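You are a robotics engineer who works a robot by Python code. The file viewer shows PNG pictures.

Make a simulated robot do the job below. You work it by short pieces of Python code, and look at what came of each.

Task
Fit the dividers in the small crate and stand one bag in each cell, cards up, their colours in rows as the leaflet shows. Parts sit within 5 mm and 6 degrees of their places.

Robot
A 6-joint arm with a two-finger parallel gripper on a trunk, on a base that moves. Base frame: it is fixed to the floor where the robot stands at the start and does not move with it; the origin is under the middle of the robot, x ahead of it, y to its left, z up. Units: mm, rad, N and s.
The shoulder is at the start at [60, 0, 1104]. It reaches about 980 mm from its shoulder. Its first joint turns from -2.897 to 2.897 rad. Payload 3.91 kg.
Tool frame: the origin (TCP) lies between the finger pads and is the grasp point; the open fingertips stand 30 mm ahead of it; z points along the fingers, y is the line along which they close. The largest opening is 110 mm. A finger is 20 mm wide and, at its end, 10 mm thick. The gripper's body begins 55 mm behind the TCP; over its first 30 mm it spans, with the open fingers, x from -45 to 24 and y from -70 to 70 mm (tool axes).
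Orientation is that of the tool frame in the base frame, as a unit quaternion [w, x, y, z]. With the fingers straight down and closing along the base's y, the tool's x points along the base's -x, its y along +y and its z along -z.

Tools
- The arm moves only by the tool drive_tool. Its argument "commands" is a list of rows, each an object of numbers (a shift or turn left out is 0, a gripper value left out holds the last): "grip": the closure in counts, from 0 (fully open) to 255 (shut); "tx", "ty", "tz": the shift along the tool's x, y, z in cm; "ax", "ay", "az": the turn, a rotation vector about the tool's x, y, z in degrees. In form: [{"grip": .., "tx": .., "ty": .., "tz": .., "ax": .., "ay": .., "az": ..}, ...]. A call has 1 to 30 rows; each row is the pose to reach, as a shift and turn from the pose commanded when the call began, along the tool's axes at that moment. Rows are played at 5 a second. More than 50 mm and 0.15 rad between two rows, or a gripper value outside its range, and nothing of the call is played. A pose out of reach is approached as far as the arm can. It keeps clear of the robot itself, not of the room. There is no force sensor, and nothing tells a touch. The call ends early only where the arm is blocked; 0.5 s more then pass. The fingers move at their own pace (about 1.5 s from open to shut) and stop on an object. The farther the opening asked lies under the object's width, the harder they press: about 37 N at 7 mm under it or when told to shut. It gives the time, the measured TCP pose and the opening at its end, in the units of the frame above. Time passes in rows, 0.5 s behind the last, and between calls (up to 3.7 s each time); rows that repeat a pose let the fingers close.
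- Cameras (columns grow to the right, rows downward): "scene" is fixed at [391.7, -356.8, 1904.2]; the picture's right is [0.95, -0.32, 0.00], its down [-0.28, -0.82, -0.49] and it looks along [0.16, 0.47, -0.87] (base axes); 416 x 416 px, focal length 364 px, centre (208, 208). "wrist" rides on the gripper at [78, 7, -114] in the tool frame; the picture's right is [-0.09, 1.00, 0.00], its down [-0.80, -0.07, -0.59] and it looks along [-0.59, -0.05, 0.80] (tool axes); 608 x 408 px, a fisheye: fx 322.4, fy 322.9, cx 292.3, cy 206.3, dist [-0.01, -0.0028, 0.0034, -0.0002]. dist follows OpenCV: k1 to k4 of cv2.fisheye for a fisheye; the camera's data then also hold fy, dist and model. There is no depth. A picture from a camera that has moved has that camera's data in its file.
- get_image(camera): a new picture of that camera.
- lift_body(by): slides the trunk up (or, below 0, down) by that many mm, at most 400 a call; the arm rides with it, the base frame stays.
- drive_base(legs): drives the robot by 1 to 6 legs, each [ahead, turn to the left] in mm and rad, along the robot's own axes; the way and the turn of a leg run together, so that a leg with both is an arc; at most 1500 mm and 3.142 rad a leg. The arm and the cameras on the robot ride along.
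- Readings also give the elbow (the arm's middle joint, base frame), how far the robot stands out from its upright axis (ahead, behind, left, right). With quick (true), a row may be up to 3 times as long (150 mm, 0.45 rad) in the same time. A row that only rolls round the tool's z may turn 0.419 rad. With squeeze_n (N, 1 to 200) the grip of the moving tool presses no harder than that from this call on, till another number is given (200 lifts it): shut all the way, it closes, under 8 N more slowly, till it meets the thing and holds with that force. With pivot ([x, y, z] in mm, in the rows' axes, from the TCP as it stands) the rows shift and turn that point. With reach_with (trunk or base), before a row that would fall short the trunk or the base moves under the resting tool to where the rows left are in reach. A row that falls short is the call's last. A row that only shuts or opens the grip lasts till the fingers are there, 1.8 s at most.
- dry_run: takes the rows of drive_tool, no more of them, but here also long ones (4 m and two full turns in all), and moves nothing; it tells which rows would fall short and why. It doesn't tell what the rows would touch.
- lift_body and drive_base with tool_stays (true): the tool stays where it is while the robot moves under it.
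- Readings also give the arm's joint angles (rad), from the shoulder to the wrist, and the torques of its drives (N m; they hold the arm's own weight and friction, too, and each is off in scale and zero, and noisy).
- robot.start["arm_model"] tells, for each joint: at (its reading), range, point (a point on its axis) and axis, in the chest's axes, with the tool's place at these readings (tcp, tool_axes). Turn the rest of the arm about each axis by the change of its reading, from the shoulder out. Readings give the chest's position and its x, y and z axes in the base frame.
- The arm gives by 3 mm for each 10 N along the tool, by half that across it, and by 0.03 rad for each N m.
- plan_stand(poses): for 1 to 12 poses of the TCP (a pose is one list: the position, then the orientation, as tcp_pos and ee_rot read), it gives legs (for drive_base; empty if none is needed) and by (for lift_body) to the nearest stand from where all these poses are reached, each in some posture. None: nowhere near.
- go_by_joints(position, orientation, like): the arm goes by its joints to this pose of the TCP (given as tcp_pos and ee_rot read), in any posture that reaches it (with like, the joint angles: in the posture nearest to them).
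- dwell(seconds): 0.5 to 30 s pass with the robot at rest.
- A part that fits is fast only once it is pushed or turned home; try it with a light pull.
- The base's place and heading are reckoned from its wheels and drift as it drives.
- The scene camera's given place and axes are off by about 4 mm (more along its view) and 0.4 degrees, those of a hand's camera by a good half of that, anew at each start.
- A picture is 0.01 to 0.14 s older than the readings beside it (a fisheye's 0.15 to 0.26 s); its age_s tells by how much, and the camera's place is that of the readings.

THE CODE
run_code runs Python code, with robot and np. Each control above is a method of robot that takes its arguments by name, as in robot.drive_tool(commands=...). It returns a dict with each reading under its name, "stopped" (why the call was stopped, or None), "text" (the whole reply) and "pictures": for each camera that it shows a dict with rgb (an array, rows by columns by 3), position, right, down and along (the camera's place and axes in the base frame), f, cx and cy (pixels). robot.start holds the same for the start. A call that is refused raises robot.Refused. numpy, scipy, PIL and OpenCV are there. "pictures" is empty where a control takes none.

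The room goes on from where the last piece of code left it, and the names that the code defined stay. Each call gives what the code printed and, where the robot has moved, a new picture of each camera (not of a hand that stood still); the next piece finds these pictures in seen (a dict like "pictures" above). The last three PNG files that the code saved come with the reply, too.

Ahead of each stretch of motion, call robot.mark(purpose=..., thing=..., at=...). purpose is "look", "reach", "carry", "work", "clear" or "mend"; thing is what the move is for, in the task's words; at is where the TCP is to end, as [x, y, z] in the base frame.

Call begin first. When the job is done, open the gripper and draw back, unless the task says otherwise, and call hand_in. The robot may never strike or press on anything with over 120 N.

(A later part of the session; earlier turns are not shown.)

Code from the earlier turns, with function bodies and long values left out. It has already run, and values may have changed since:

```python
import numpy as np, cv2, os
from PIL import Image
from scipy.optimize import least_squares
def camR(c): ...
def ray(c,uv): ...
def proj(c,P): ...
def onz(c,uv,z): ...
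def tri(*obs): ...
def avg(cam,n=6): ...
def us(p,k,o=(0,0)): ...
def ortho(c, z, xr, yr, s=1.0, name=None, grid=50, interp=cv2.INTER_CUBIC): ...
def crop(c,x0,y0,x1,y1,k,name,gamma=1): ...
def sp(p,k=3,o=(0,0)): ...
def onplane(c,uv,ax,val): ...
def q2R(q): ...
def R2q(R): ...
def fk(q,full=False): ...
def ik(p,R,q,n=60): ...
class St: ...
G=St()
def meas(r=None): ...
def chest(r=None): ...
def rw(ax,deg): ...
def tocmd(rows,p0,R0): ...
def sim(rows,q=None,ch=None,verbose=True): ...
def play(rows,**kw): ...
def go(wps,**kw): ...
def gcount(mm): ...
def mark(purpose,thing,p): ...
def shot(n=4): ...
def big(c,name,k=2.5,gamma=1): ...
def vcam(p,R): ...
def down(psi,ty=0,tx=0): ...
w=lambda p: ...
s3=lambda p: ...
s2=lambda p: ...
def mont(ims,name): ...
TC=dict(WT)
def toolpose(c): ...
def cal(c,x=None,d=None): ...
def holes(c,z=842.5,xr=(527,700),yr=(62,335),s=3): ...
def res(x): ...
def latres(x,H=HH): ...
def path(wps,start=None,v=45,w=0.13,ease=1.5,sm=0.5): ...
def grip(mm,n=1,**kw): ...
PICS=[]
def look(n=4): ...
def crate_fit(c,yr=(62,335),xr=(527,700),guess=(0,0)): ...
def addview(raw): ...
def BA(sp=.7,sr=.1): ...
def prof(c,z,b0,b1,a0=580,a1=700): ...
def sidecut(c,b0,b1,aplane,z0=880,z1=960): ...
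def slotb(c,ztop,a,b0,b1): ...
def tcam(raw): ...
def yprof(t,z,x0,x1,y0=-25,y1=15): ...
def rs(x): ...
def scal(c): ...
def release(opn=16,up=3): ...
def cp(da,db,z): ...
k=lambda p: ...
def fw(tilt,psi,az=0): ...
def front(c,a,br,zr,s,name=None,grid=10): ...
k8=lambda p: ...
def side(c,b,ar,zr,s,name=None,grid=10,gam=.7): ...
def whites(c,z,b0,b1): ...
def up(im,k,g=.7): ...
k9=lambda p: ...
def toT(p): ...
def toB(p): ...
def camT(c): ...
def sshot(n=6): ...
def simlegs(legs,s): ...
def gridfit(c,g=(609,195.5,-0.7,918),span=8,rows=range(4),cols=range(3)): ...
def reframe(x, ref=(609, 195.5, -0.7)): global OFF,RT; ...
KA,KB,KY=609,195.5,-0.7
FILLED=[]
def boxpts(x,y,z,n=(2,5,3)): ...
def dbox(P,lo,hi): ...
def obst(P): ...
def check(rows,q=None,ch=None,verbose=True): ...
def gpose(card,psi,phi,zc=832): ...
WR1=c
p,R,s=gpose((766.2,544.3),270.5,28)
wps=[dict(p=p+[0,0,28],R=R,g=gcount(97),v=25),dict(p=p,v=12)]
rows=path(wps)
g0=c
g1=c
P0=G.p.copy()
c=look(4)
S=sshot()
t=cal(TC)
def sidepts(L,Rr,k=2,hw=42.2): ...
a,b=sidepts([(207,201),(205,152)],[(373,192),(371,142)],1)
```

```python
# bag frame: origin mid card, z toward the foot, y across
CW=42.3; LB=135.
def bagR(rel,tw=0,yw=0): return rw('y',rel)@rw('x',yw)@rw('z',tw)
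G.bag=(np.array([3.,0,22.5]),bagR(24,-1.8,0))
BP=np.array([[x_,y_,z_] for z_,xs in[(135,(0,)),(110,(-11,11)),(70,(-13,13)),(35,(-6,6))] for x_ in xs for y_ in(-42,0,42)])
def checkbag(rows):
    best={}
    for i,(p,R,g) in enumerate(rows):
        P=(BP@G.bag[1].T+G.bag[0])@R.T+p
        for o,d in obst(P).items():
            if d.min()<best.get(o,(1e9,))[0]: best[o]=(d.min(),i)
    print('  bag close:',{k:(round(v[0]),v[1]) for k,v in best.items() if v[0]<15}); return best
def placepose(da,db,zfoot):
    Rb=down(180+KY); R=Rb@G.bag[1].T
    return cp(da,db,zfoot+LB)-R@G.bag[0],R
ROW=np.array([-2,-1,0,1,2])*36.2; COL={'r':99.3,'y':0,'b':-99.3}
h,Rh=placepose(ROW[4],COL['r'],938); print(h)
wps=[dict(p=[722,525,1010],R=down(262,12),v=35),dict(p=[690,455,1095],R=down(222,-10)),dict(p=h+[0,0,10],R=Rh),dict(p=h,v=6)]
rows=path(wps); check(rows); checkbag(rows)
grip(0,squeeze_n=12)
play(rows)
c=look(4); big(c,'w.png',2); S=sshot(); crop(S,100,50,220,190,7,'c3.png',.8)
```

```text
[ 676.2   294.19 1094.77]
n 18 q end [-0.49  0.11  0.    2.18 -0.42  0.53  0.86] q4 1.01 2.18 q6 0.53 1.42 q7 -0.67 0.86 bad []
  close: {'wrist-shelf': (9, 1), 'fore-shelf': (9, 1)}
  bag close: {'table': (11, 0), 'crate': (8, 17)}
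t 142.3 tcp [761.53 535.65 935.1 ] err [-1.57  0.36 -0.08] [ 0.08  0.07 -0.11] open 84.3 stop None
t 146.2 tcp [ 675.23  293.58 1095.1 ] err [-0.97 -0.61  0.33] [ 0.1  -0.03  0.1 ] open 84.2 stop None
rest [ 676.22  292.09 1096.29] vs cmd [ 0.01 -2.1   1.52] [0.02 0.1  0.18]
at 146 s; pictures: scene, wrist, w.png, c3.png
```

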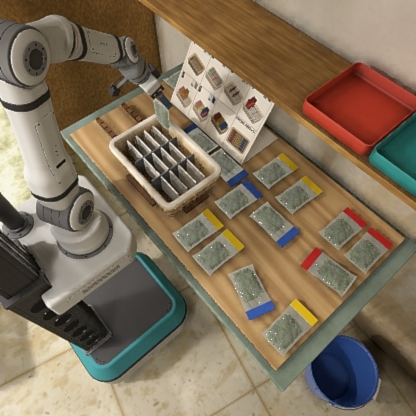

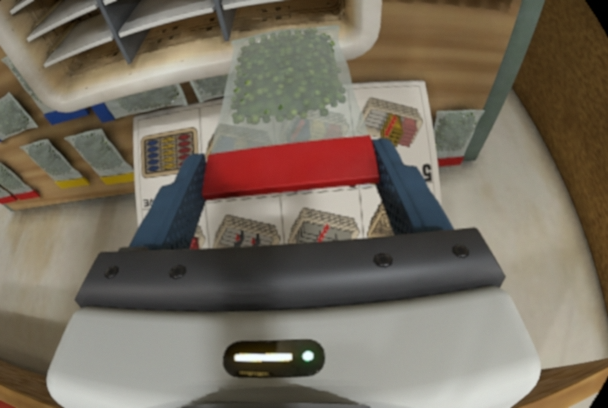

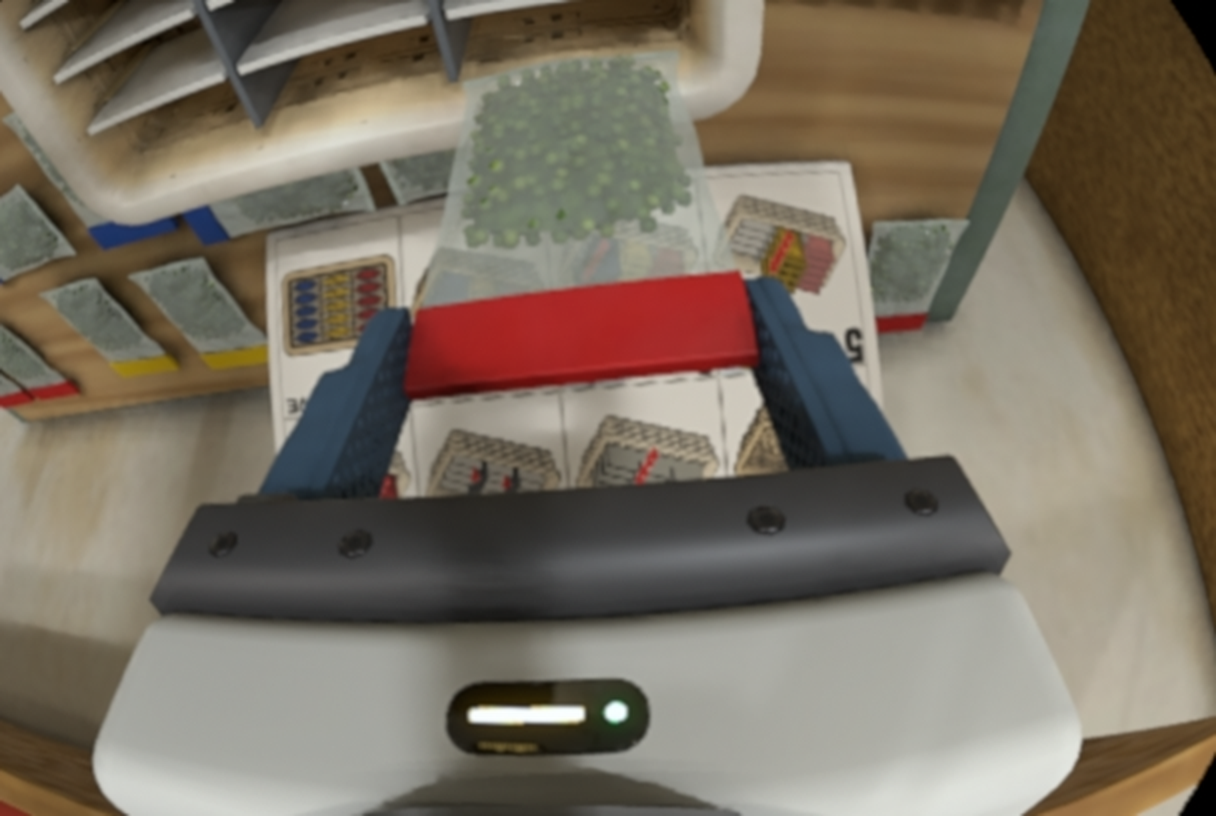

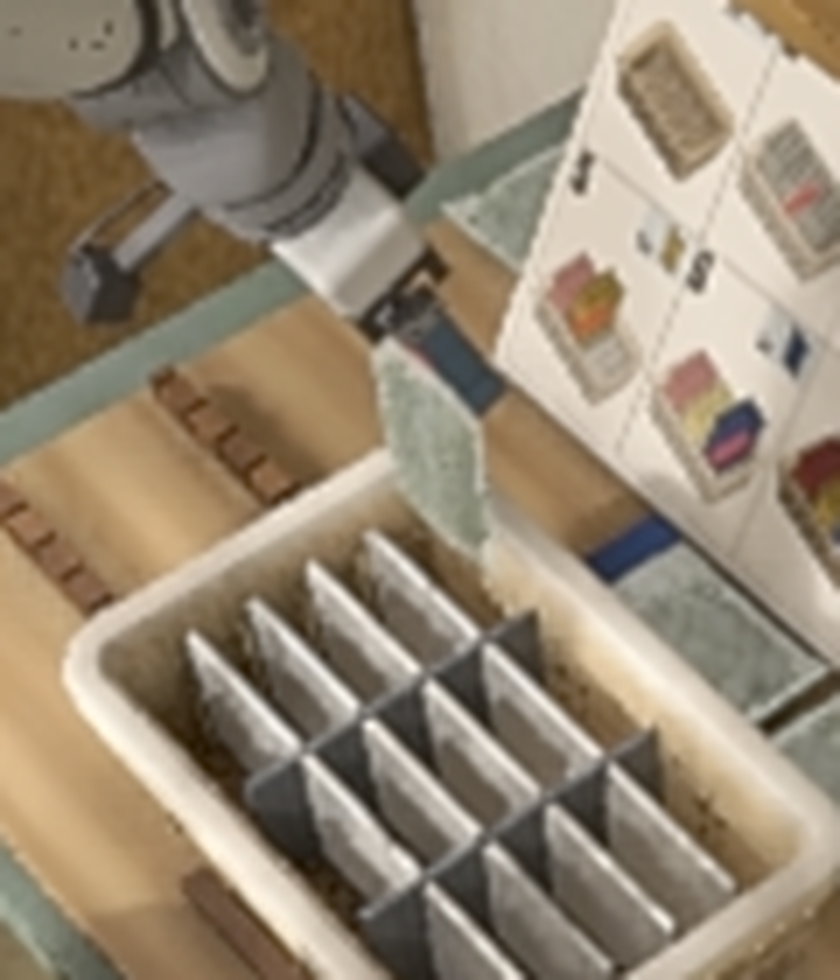

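```python
BM=np.array([[2,-CW,-13.3],[2,CW,-13.3],[2,-CW,13.3],[2,CW,13.3],[0,-42.5,LB],[0,42.5,LB]])
def fitbag(uv,x0=(3,0,22.5,24,0,0)):
    t=cal(TC); uv=np.array(uv,float)
    def f(x): return np.r_[(proj(t,BM@bagR(*x[3:]).T+x[:3])-uv).ravel()/.7,x[1]/.7,(x[0]-x0[0])/4,(x[2]-x0[2])/4]
    o=least_squares(f,x0); print('bag',o.x,'res',(o.fun[:12]*.7).round(1)); return o.x
crop(c,190,10,400,215,6,'c1.png',1)
xb=fitbag([us(p,2) for p in [(405,388),(755,354),(412,309),(740,270),(463,82),(677,51)]])
pt,Rt=toolpose(PICS[-1])
Bw=(BM@bagR(*xb[3:]).T+xb[:3])@Rt.T+pt; print(Bw)
x=gridfit(c,span=5,rows=[2,3],cols=[0,1]); print(cp(ROW[4],COL['r'],0))
print('scene foot',onplane(S,[us((487,566),7,(100,50))],1,252))
```

```text
bag [ 1.94 -0.54 23.83 23.07 -3.42 -0.63] res [-1.2  1.3  0.9  0.1  1.8 -1.2 -1.2 -0.4  0.1 -0.3 -0.1  0.4]
[[ 682.68  248.77 1086.55]
 [ 681.05  333.35 1087.43]
 [ 683.08  249.05 1059.95]
 [ 681.45  333.63 1060.83]
 [ 686.89  250.19  938.3 ]
 [ 685.26  335.17  939.19]]
grid [610.76 193.04  -1.34 916.24] -84.4
[682.61 293.91   0.  ]
scene foot [[681.04 252.   956.61]]
at 146 s; pictures: c1.png
```

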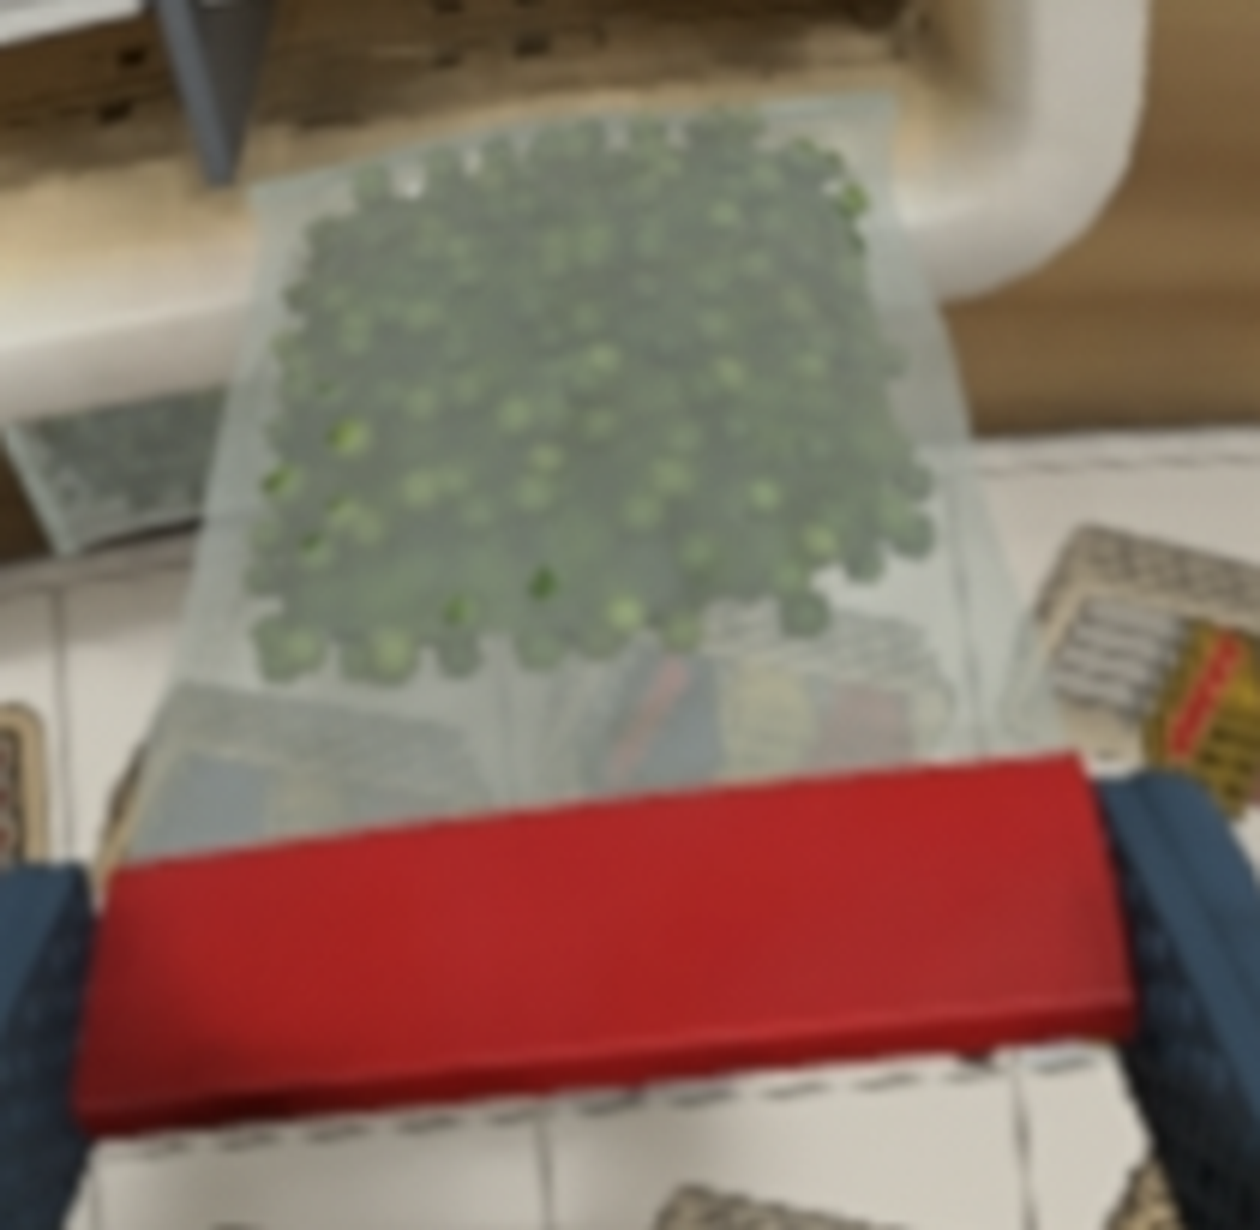

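```python
KA=610; G.bag=(xb[:3],bagR(*xb[3:]))
h,Rh=placepose(ROW[4],COL['r'],928); e,_=placepose(ROW[4],COL['r'],842)
mark('carry','red bag 1',e)
go([dict(p=h,R=Rh,v=6),dict(p=h-[0,0,35],v=14),dict(p=e+[0,0,10],v=18),dict(p=e,v=5)])
c=look(4); print(G.r['joint torques']); big(c,'w.png',2); S=sshot(); crop(S,110,80,210,190,9,'c3.png',.8)
```

```text
t 148.5 tcp [ 675.51  295.09 1000.8 ] err [-0.62 -0.15  1.12] [-0.15 -0.03 -0.16] open 84.2 stop None
rest [ 675.12  294.12 1001.71] vs cmd [-1.01 -1.11  2.03] [-0.04 -0.1   0.03]
[0.25, -14.78, -1.58, -4.32, -0.34, -0.1, 0.06]
at 149 s; pictures: scene, wrist, w.png, c3.png
```

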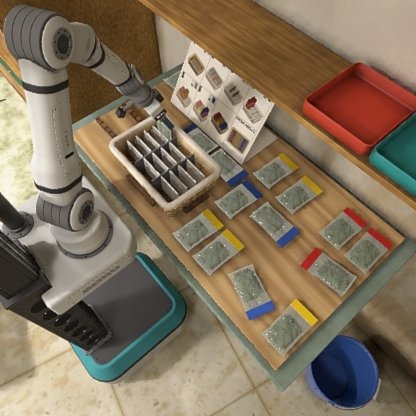

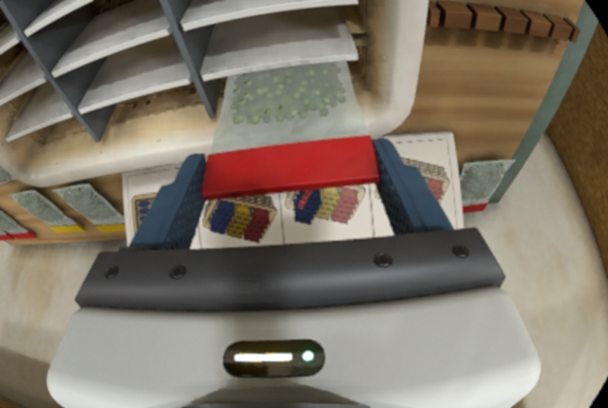

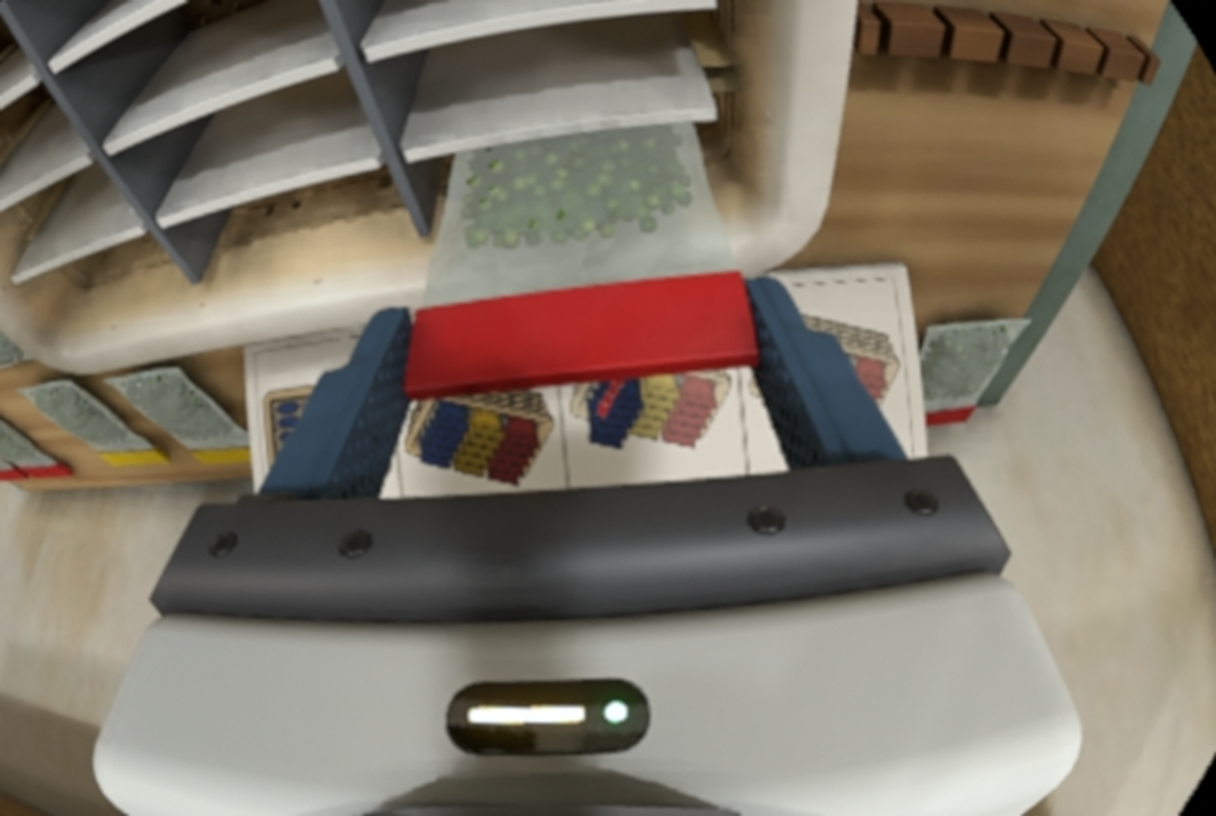

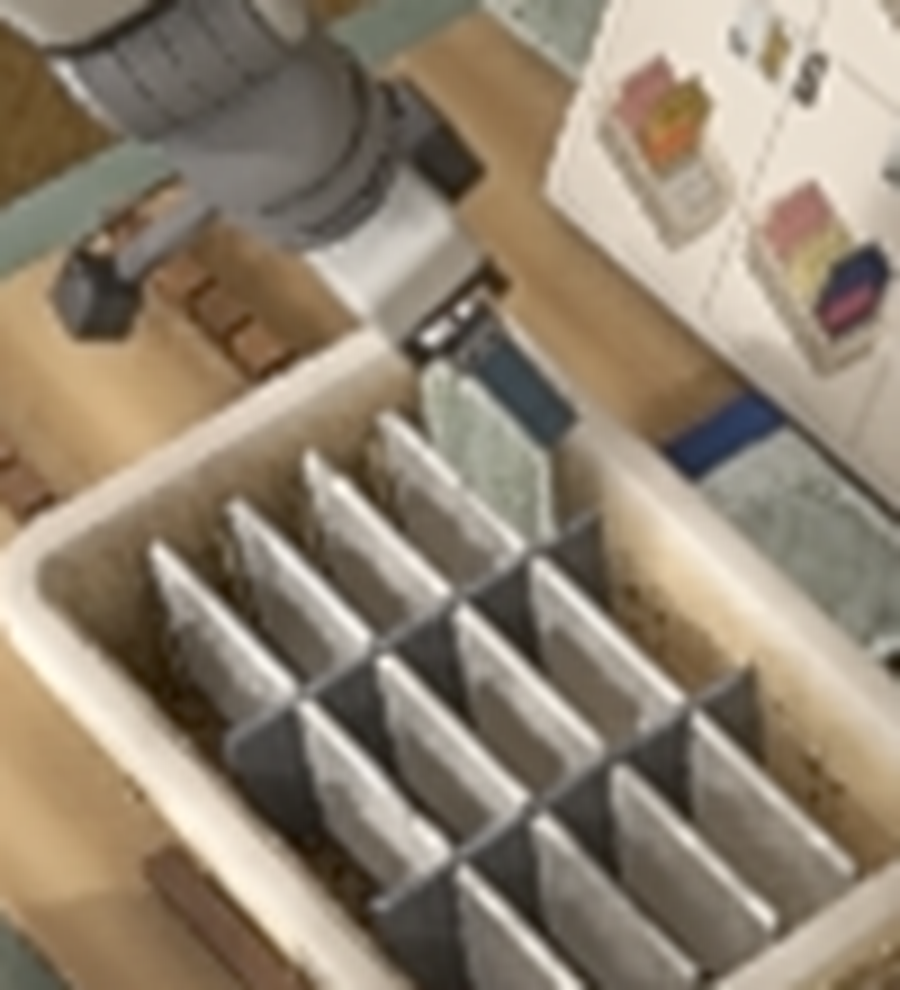

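```python
p=G.p-[0,0,1.5]
mark('clear','red bag 1',p+[-15,0,40])
play([(p,G.R,G.grip),(p,G.R,gcount(93)),(p,G.R,gcount(93))])
print(G.r['joint torques'])
go([dict(p=p+[-12,0,35],v=15),dict(p=p+[-14,0,40],v=4)])
FILLED.append((ROW[4],COL['r']))
c=look(4); big(c,'w.png',2); S=sshot(); crop(S,110,80,210,190,9,'c3.png',.8)
```

```text
t 149.6 tcp [675.51 294.55 998.9 ] err [-0.62 -0.69  0.72] [-0.15 -0.03 -0.16] open 93.0 stop None
[-0.44, -15.24, -1.74, -4.88, -0.23, -0.12, 0.0]
t 151.0 tcp [ 659.47  295.92 1039.6 ] err [-2.67  0.68  1.42] [-0.15 -0.03 -0.16] open 93.0 stop None
rest [ 661.76  294.82 1040.09] vs cmd [-0.38 -0.41  1.91] [ 0.05 -0.01  0.04]
at 151 s; pictures: scene, wrist, w.png, c3.png
```

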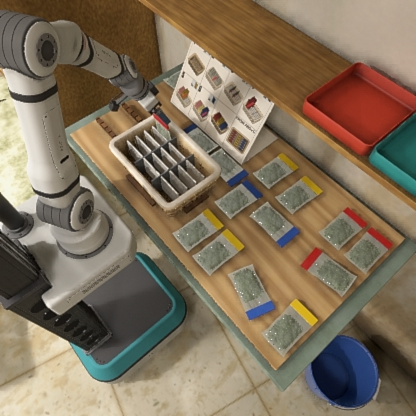

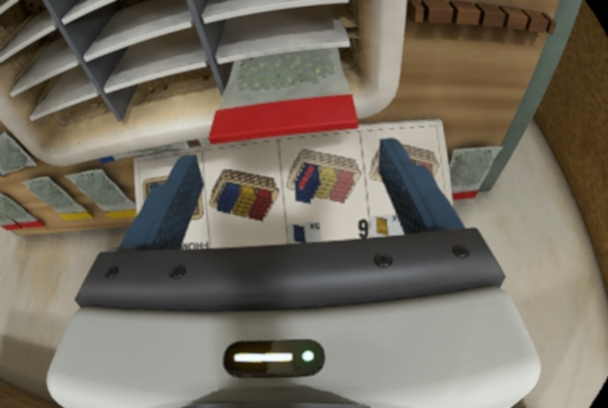

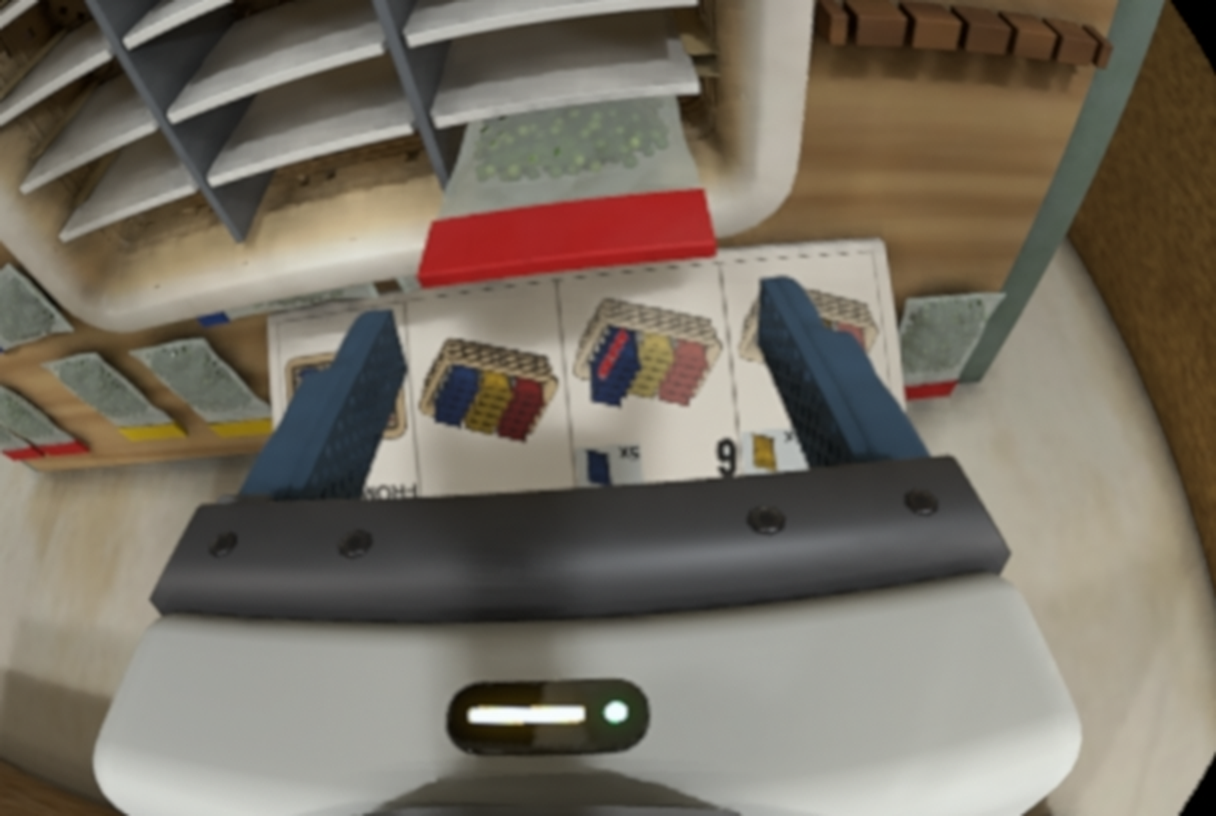

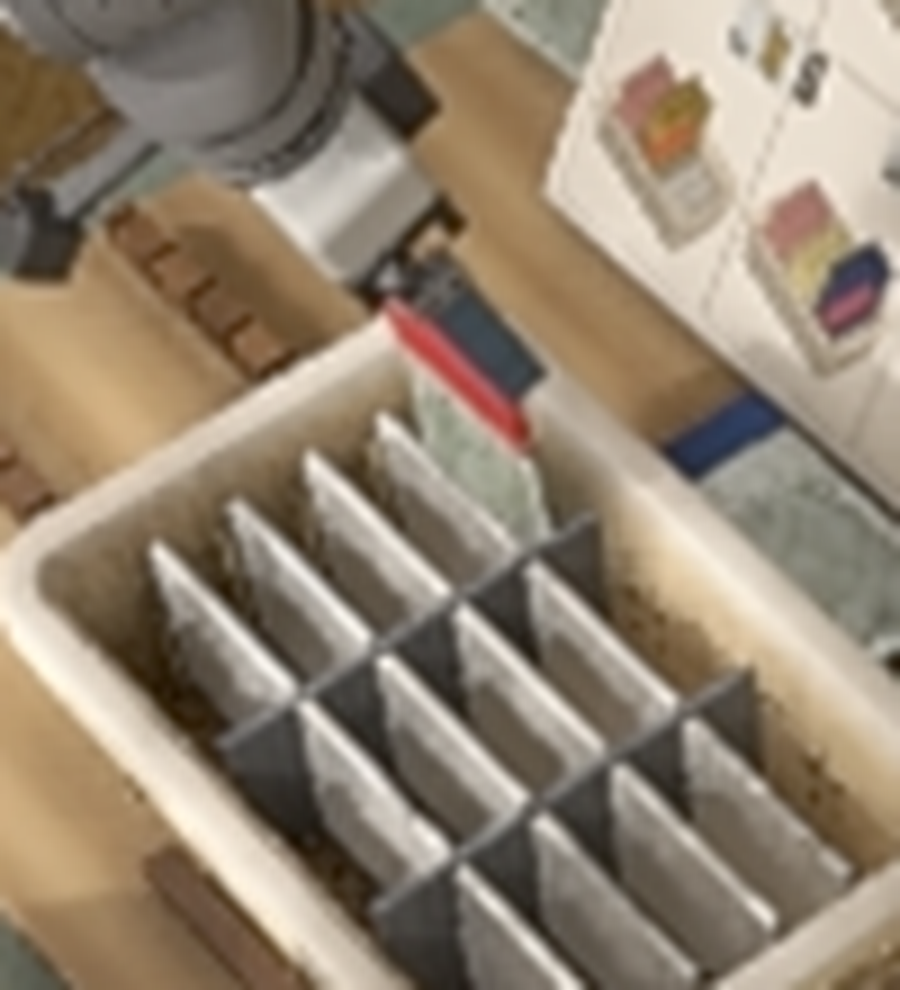

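```python
print(onz(c,[us(p,2) for p in [(419,281),(717,250)]],988),onz(c,[us(p,2) for p in [(433,221),(704,189)]],961.5))
print('tri',tri((c,us((419,283),2)),(S,us((527,432),9,(110,80)))),tri((c,us((717,252),2)),(S,us((388,305),9,(110,80)))))
x=gridfit(c,span=4,rows=[2,3],cols=[0,1]); x=gridfit(cal(PICS[-2]),span=4,rows=[2,3],cols=[0,1])
```

```text
[[673.57 247.52 988.  ]
 [676.73 333.19 988.  ]] [[674.22 248.23 961.5 ]
 [676.43 333.56 961.5 ]]
tri (array([675.59, 245.06, 983.79]), array([2.28, 2.28])) (array([675.18, 331.38, 985.4 ]), array([3.95, 3.95]))
grid [609.29 193.24  -1.1  919.9 ] -116.7
grid [609.09 192.25  -0.97 918.58] -116.5
at 151 s; pictures: none, as the robot has not moved
```

```python
KA,KB,KY=609.5,194.5,-0.9
cL=cal(PICS[-4])
mont([ortho(WR1,842.5,(860,1060),(450,620),3,grid=10),ortho(cL,842.5,(860,1060),(450,620),3,grid=10),ortho(c,842.5,(860,1060),(450,620),3,grid=10)],'o1.png')
p,R,s=gpose((1015,542),180,-40); print(p,s)
wps=[dict(p=[690,420,1040],R=down(180,-28),g=gcount(99)),dict(p=[780,530,965],R=down(180,-38)),dict(p=[900,542,925],R=R),dict(p=p+[-12,0,42],v=30),dict(p=p+[-8,0,36],v=5)]
rows=path(wps); check(rows+path([dict(p=p)],start=rows[-1]));
```

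```text
[999.13 542.   861.41] 24.684219773783884
n 17 q end [-0.61  1.36  0.    0.68 -0.69  0.61  1.08] q4 0.68 2.23 q6 0.43 0.61 q7 1.08 1.72 bad []
  close: {'hand-leaf': (4, 10), 'wrist-leaf': (19, 16)}
at 151 s; pictures: o1.png
```

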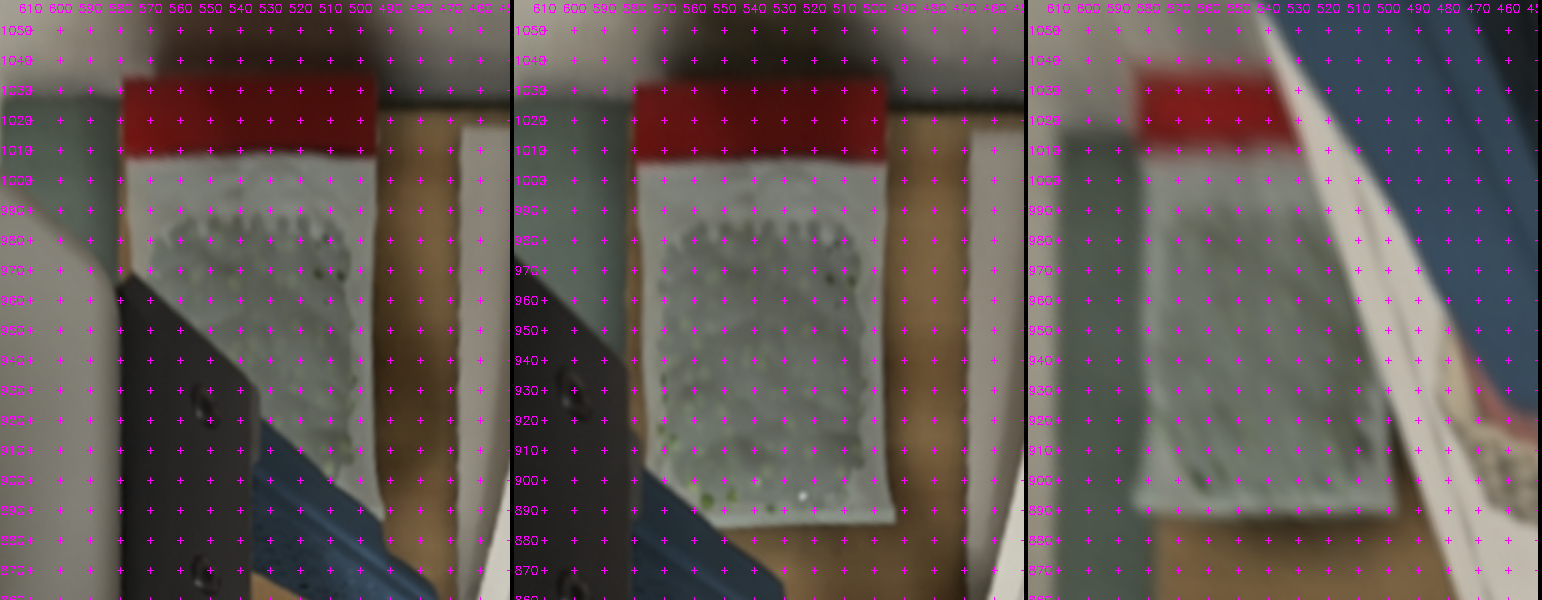

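```python
p,R,s=gpose((1017.5,537.5),180,-40); print(p,s)
wps=[dict(p=[685,420,1040],R=down(180,-28),g=gcount(97)),dict(p=[770,553,965],R=down(180,-38)),dict(p=[900,556,925],R=R),dict(p=[985,554,895],v=30),dict(p=p+[-3,2,26],v=12),dict(p=p+[-3,0,22],v=4)]
rows=path(wps); Qs,bad,best=check(rows+path([dict(p=p)],start=rows[-1]))
assert not bad and min(v[0] for v in best.values())>6
mark('reach','red bag 2',p)
play(rows)
c=look(6); big(c,'w.png',2); ortho(c,842.5,(940,1060),(450,620),5,'o1.png',grid=10);
```

```text
[1001.63  537.5   861.41] 24.684219773783884
n 19 q end [-0.6   1.35  0.    0.69 -0.69  0.61  1.07] q4 0.69 2.23 q6 0.43 0.63 q7 1.07 1.71 bad []
  close: {'hand-leaf': (8, 14), 'wrist-leaf': (14, 17)}
t 154.6 tcp [997.42 538.45 883.9 ] err [-1.21  0.95  0.49] [0.21 0.06 0.18] open 97.1 stop None
rest [998.25 535.74 884.36] vs cmd [-0.38 -1.76  0.95] [0.33 0.   0.2 ]
at 155 s; pictures: scene, wrist, w.png, o1.png
```

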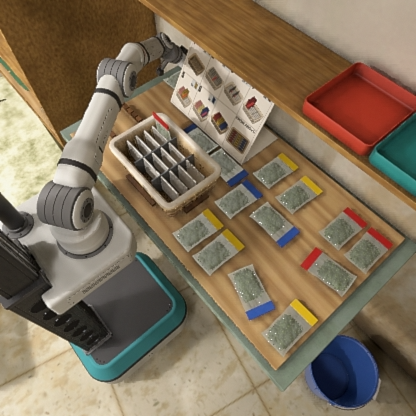

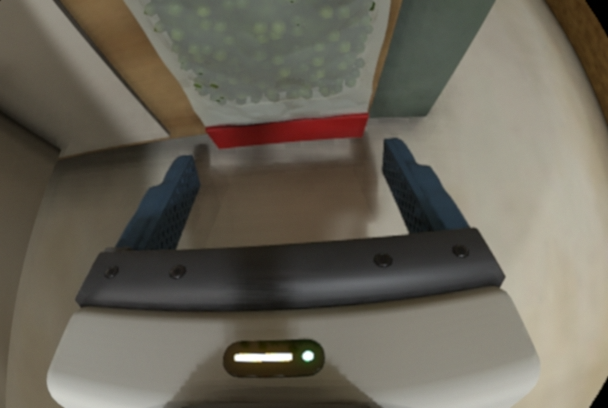

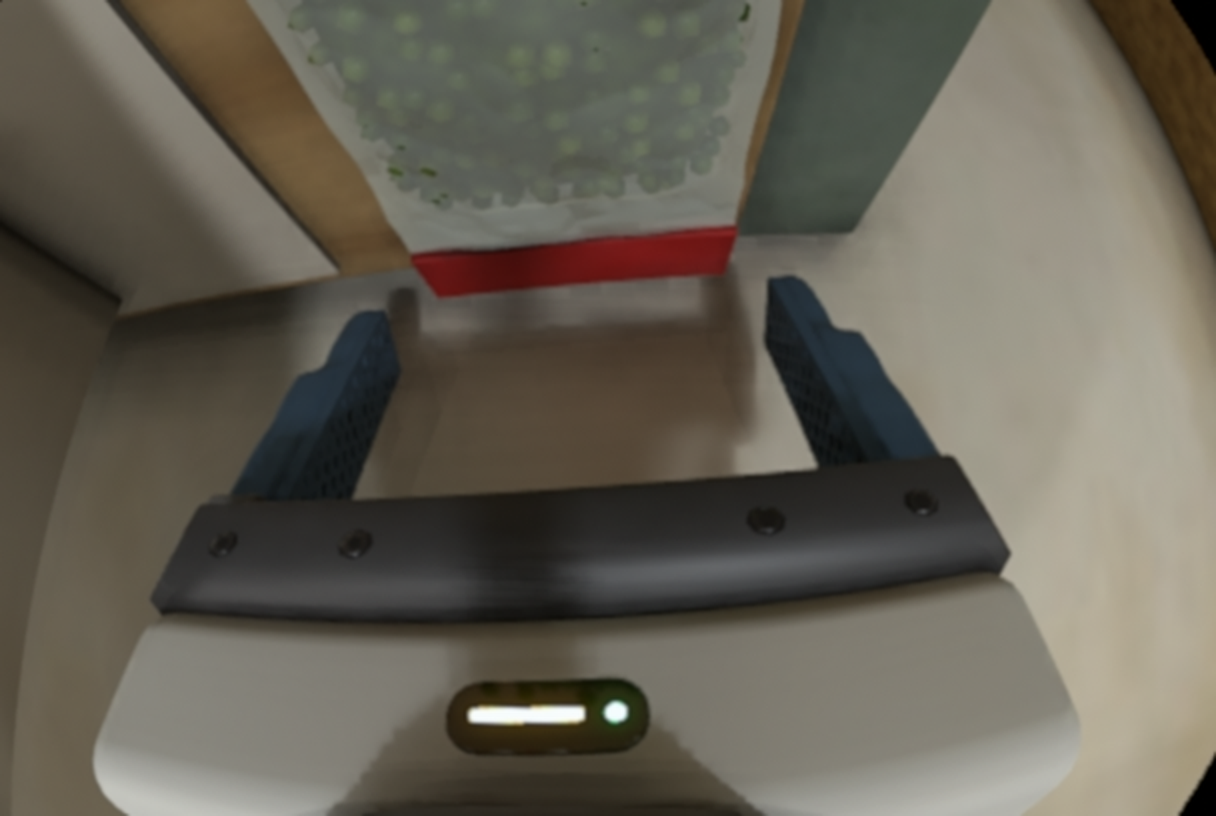

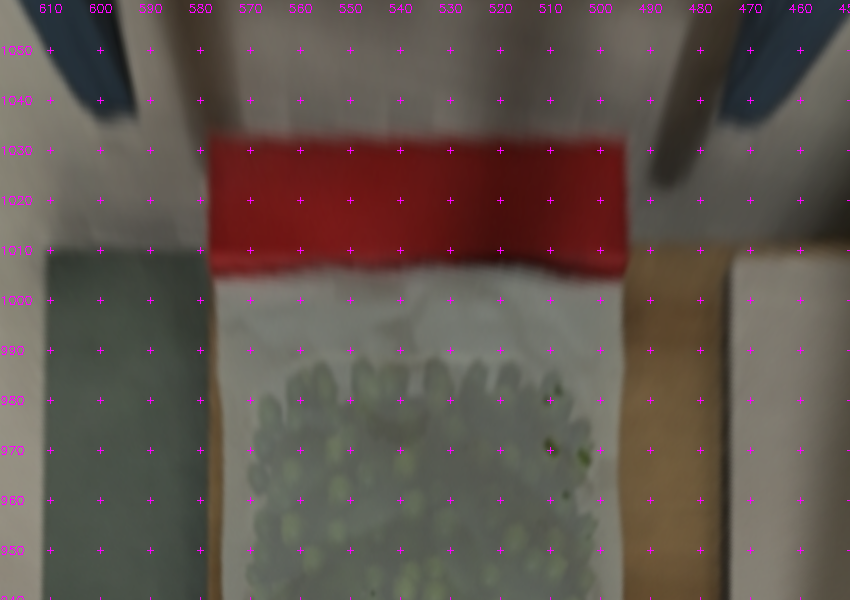

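```python
p,R,s=gpose((1020.5,538.3),180,-40)
go([dict(p=p,g=gcount(91),v=10)])
grip(0,squeeze_n=2.5)
c=look(2); g0=c
def cardpose(card,R,g=(0,0,24)): return np.array(card,float)-R@np.array(g,float)
R1_=down(180,-40); R2_=down(180,-32); R3_=down(180,-12); R4_=down(180,8)
wps=[dict(p=cardpose((1013,541,875),R1_),R=R1_,v=18),dict(p=cardpose((988,549,925),R1_),v=22),dict(p=cardpose((945,552,965),R1_),v=22),dict(p=cardpose((860,552,980),R2_),R=R2_,v=28),dict(p=cardpose((740,535,988),R3_),R=R3_,v=28,w=.09),dict(p=cardpose((680,515,995),R4_),R=R4_,v=22,w=.09)]
rows=path(wps); Qs,bad,best=check(rows)
assert not bad and min(v[0] for v in best.values())>4
mark('carry','red bag 2',cp(ROW[3],COL['r'],1000))
play(rows)
c=look(4); big(c,'w.png',2); S=sshot(); crop(S,90,50,200,170,8,'c3.png',.8); Image.fromarray(g0['rgb']).save('m.png')
```

```text
t 155.8 tcp [1003.    538.37  861.7 ] err [-1.64  0.07  0.29] [0.15 0.08 0.03] open 91.1 stop None
t 157.1 tcp [1003.57  538.47  862.1 ] err [-1.06  0.17  0.69] [0.15 0.08 0.03] open 84.0 stop None
rest [1004.65  537.95  862.32] vs cmd [ 0.02 -0.35  0.91] [0.17 0.11 0.27]
n 20 q end [-0.72  0.66  0.    1.49  0.1   1.09  0.66] q4 0.68 1.5 q6 0.62 1.09 q7 0.66 1.21 bad []
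  close: {'hand-leaf': (5, 2), 'wrist-shelf': (4, 9), 'wrist-leaf': (16, 0), 'fore-shelf': (4, 9)}
Traceback (most recent call last):
  File "code70", line 10, in <module>
    assert not bad and min(v[0] for v in best.values())>4
           ^^^^^^^^^^^^^^^^^^^^^^^^^^^^^^^^^^^^^^^^^^^^^^
AssertionError
at 157 s; pictures: scene, wrist
```

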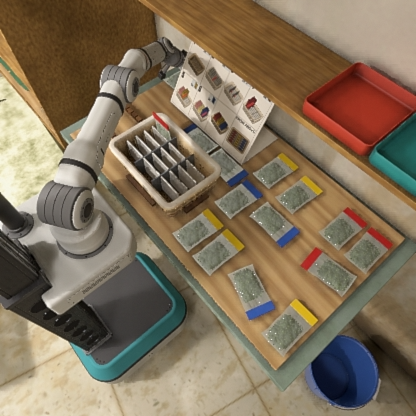

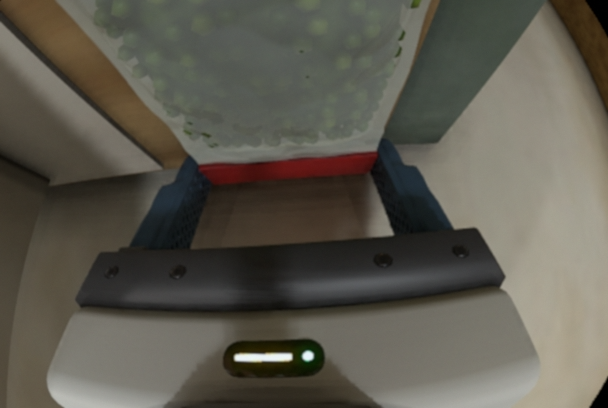

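```python
R1_=down(180,-42); R2_=down(180,-46); R3_=down(180,-15); R4_=down(180,8)
wps=[dict(p=cardpose((1015,548,872),R1_),R=R1_,v=18),dict(p=cardpose((990,553,925),R2_),R=R2_,v=22),dict(p=cardpose((950,553,970),R2_),v=22),dict(p=cardpose((850,553,980),R1_),R=R1_,v=30),dict(p=cardpose((735,535,995),R3_),R=R3_,v=28,w=.09),dict(p=cardpose((670,515,1000),R4_),R=R4_,v=22,w=.09)]
rows=path(wps); Qs,bad,best=check(rows)
assert not bad and min(v[0] for v in best.values())>5
mark('carry','red bag 2',cp(ROW[3],COL['r'],1000))
play(rows)
c=look(4); big(c,'w.png',2); S=sshot(); crop(S,90,50,200,170,8,'c3.png',.8)
```

```text
n 22 q end [-0.73  0.64  0.    1.52  0.1   1.09  0.67] q4 0.68 1.55 q6 0.57 1.09 q7 0.67 1.59 bad []
  close: {'hand-leaf': (11, 2), 'wrist-leaf': (18, 0), 'fore-shelf': (21, 7)}
t 161.9 tcp [ 672.81  515.1  1025.9 ] err [-0.53  0.1   2.13] [ 0.27  0.12 -0.15] open 84.1 stop None
rest [ 673.08  514.74 1024.41] vs cmd [-0.26 -0.26  0.65] [0.36 0.14 0.02]
at 162 s; pictures: scene, wrist, w.png, c3.png
```

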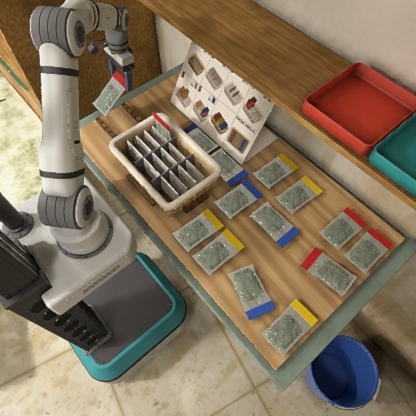

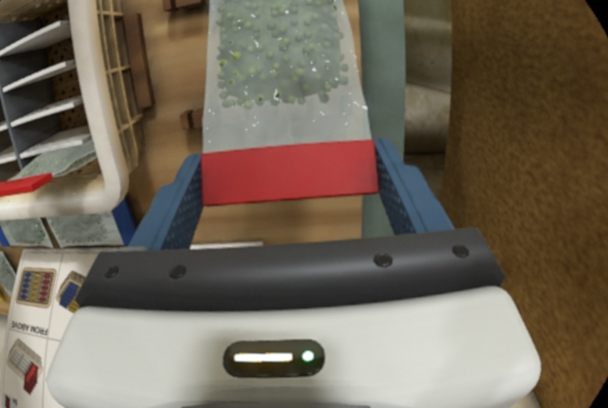

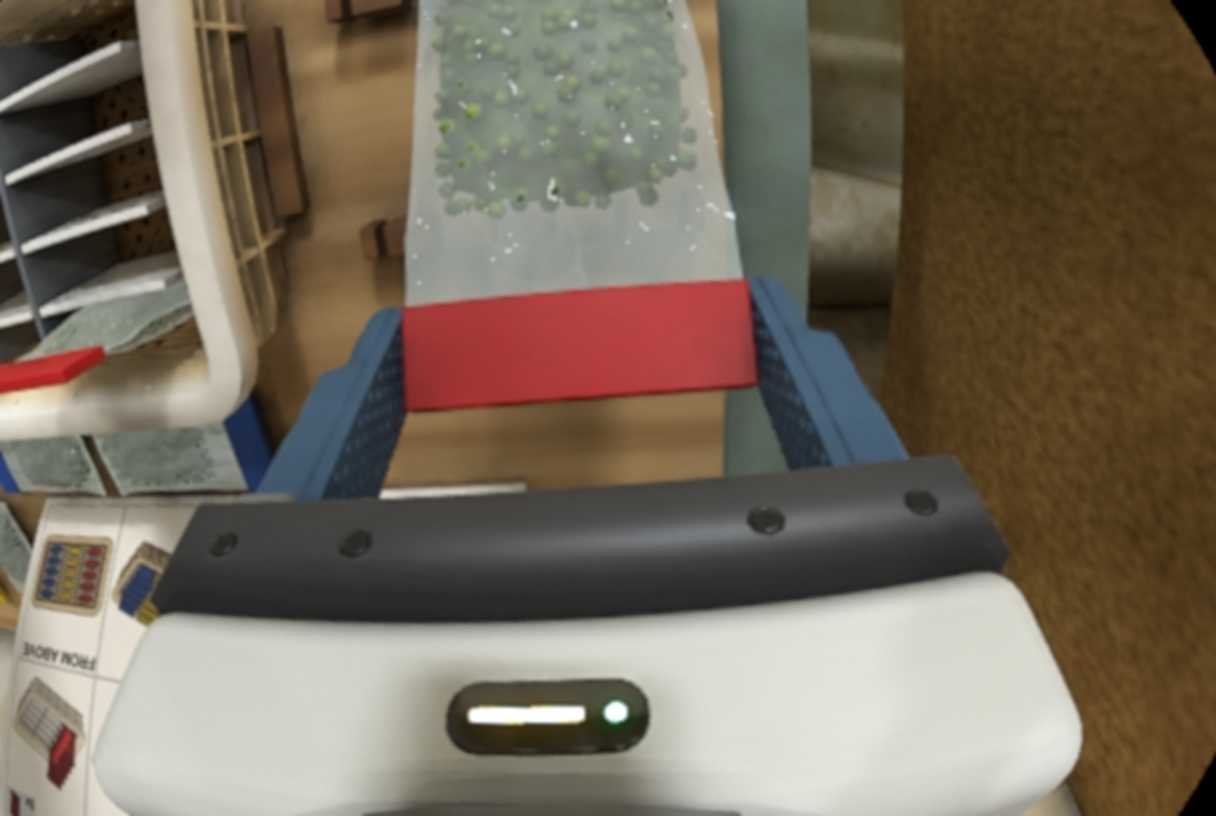

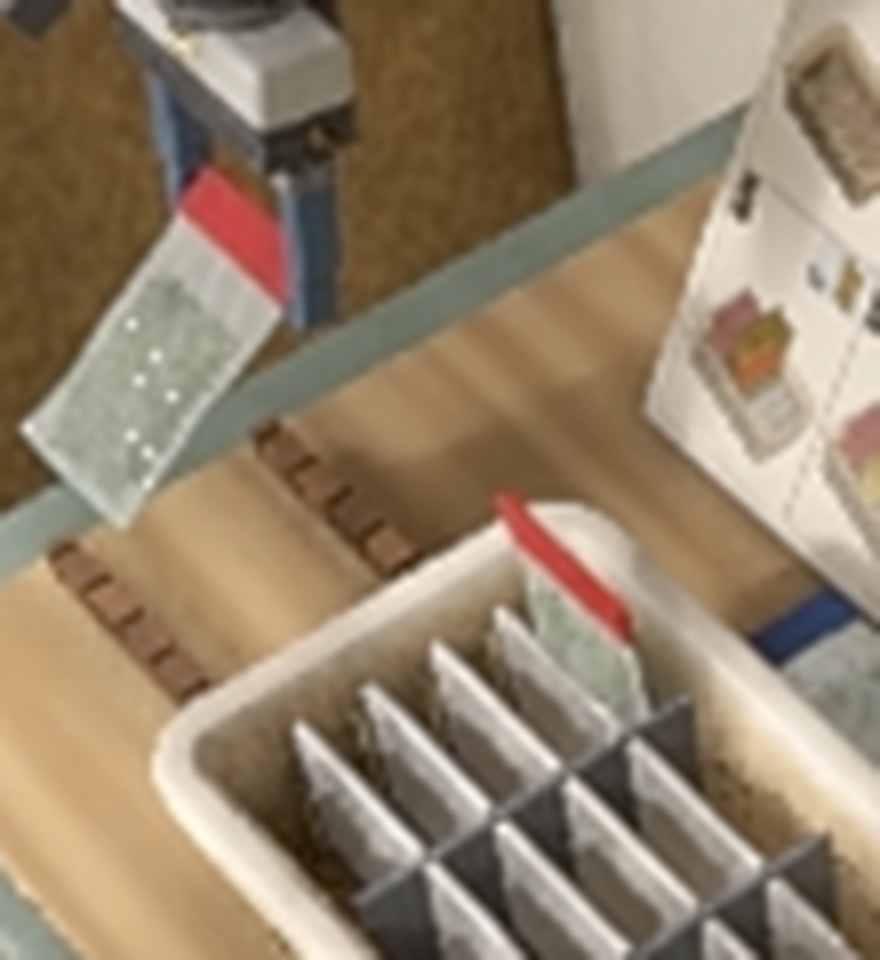

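```python
def bagfromscene(S,uv):
    pt,Rt=toolpose(PICS[-1])
    def f(x):
        P=(BM[4:]@bagR(x[0]).T+[1,0,24])@Rt.T+pt+[0,x[1],0]; return np.r_[(proj(S,P)-uv).ravel(),x[1]/3]
    o=least_squares(f,[40,0]); return o.x,o.fun
print(bagfromscene(S,np.array([us(p,8,(90,50)) for p in [(125,528),(22,430)]])))
go([dict(p=G.p+[-15,-25,12],v=8)],squeeze_n=1.5)
c=look(4); big(c,'w.png',2); S=sshot(); crop(S,90,50,200,170,8,'c3.png',.8)
```

```text
(array([49.81,  2.36]), array([-1.04,  2.13, -0.78,  1.36,  0.79]))
t 163.3 tcp [ 656.96  488.48 1036.2 ] err [-1.38 -1.52  0.43] [ 0.14  0.03 -0.14] open 84.1 stop None
rest [ 658.45  488.95 1037.36] vs cmd [ 0.11 -1.05  1.59] [ 0.35  0.09 -0.09]
at 163 s; pictures: scene, wrist, w.png, c3.png
```

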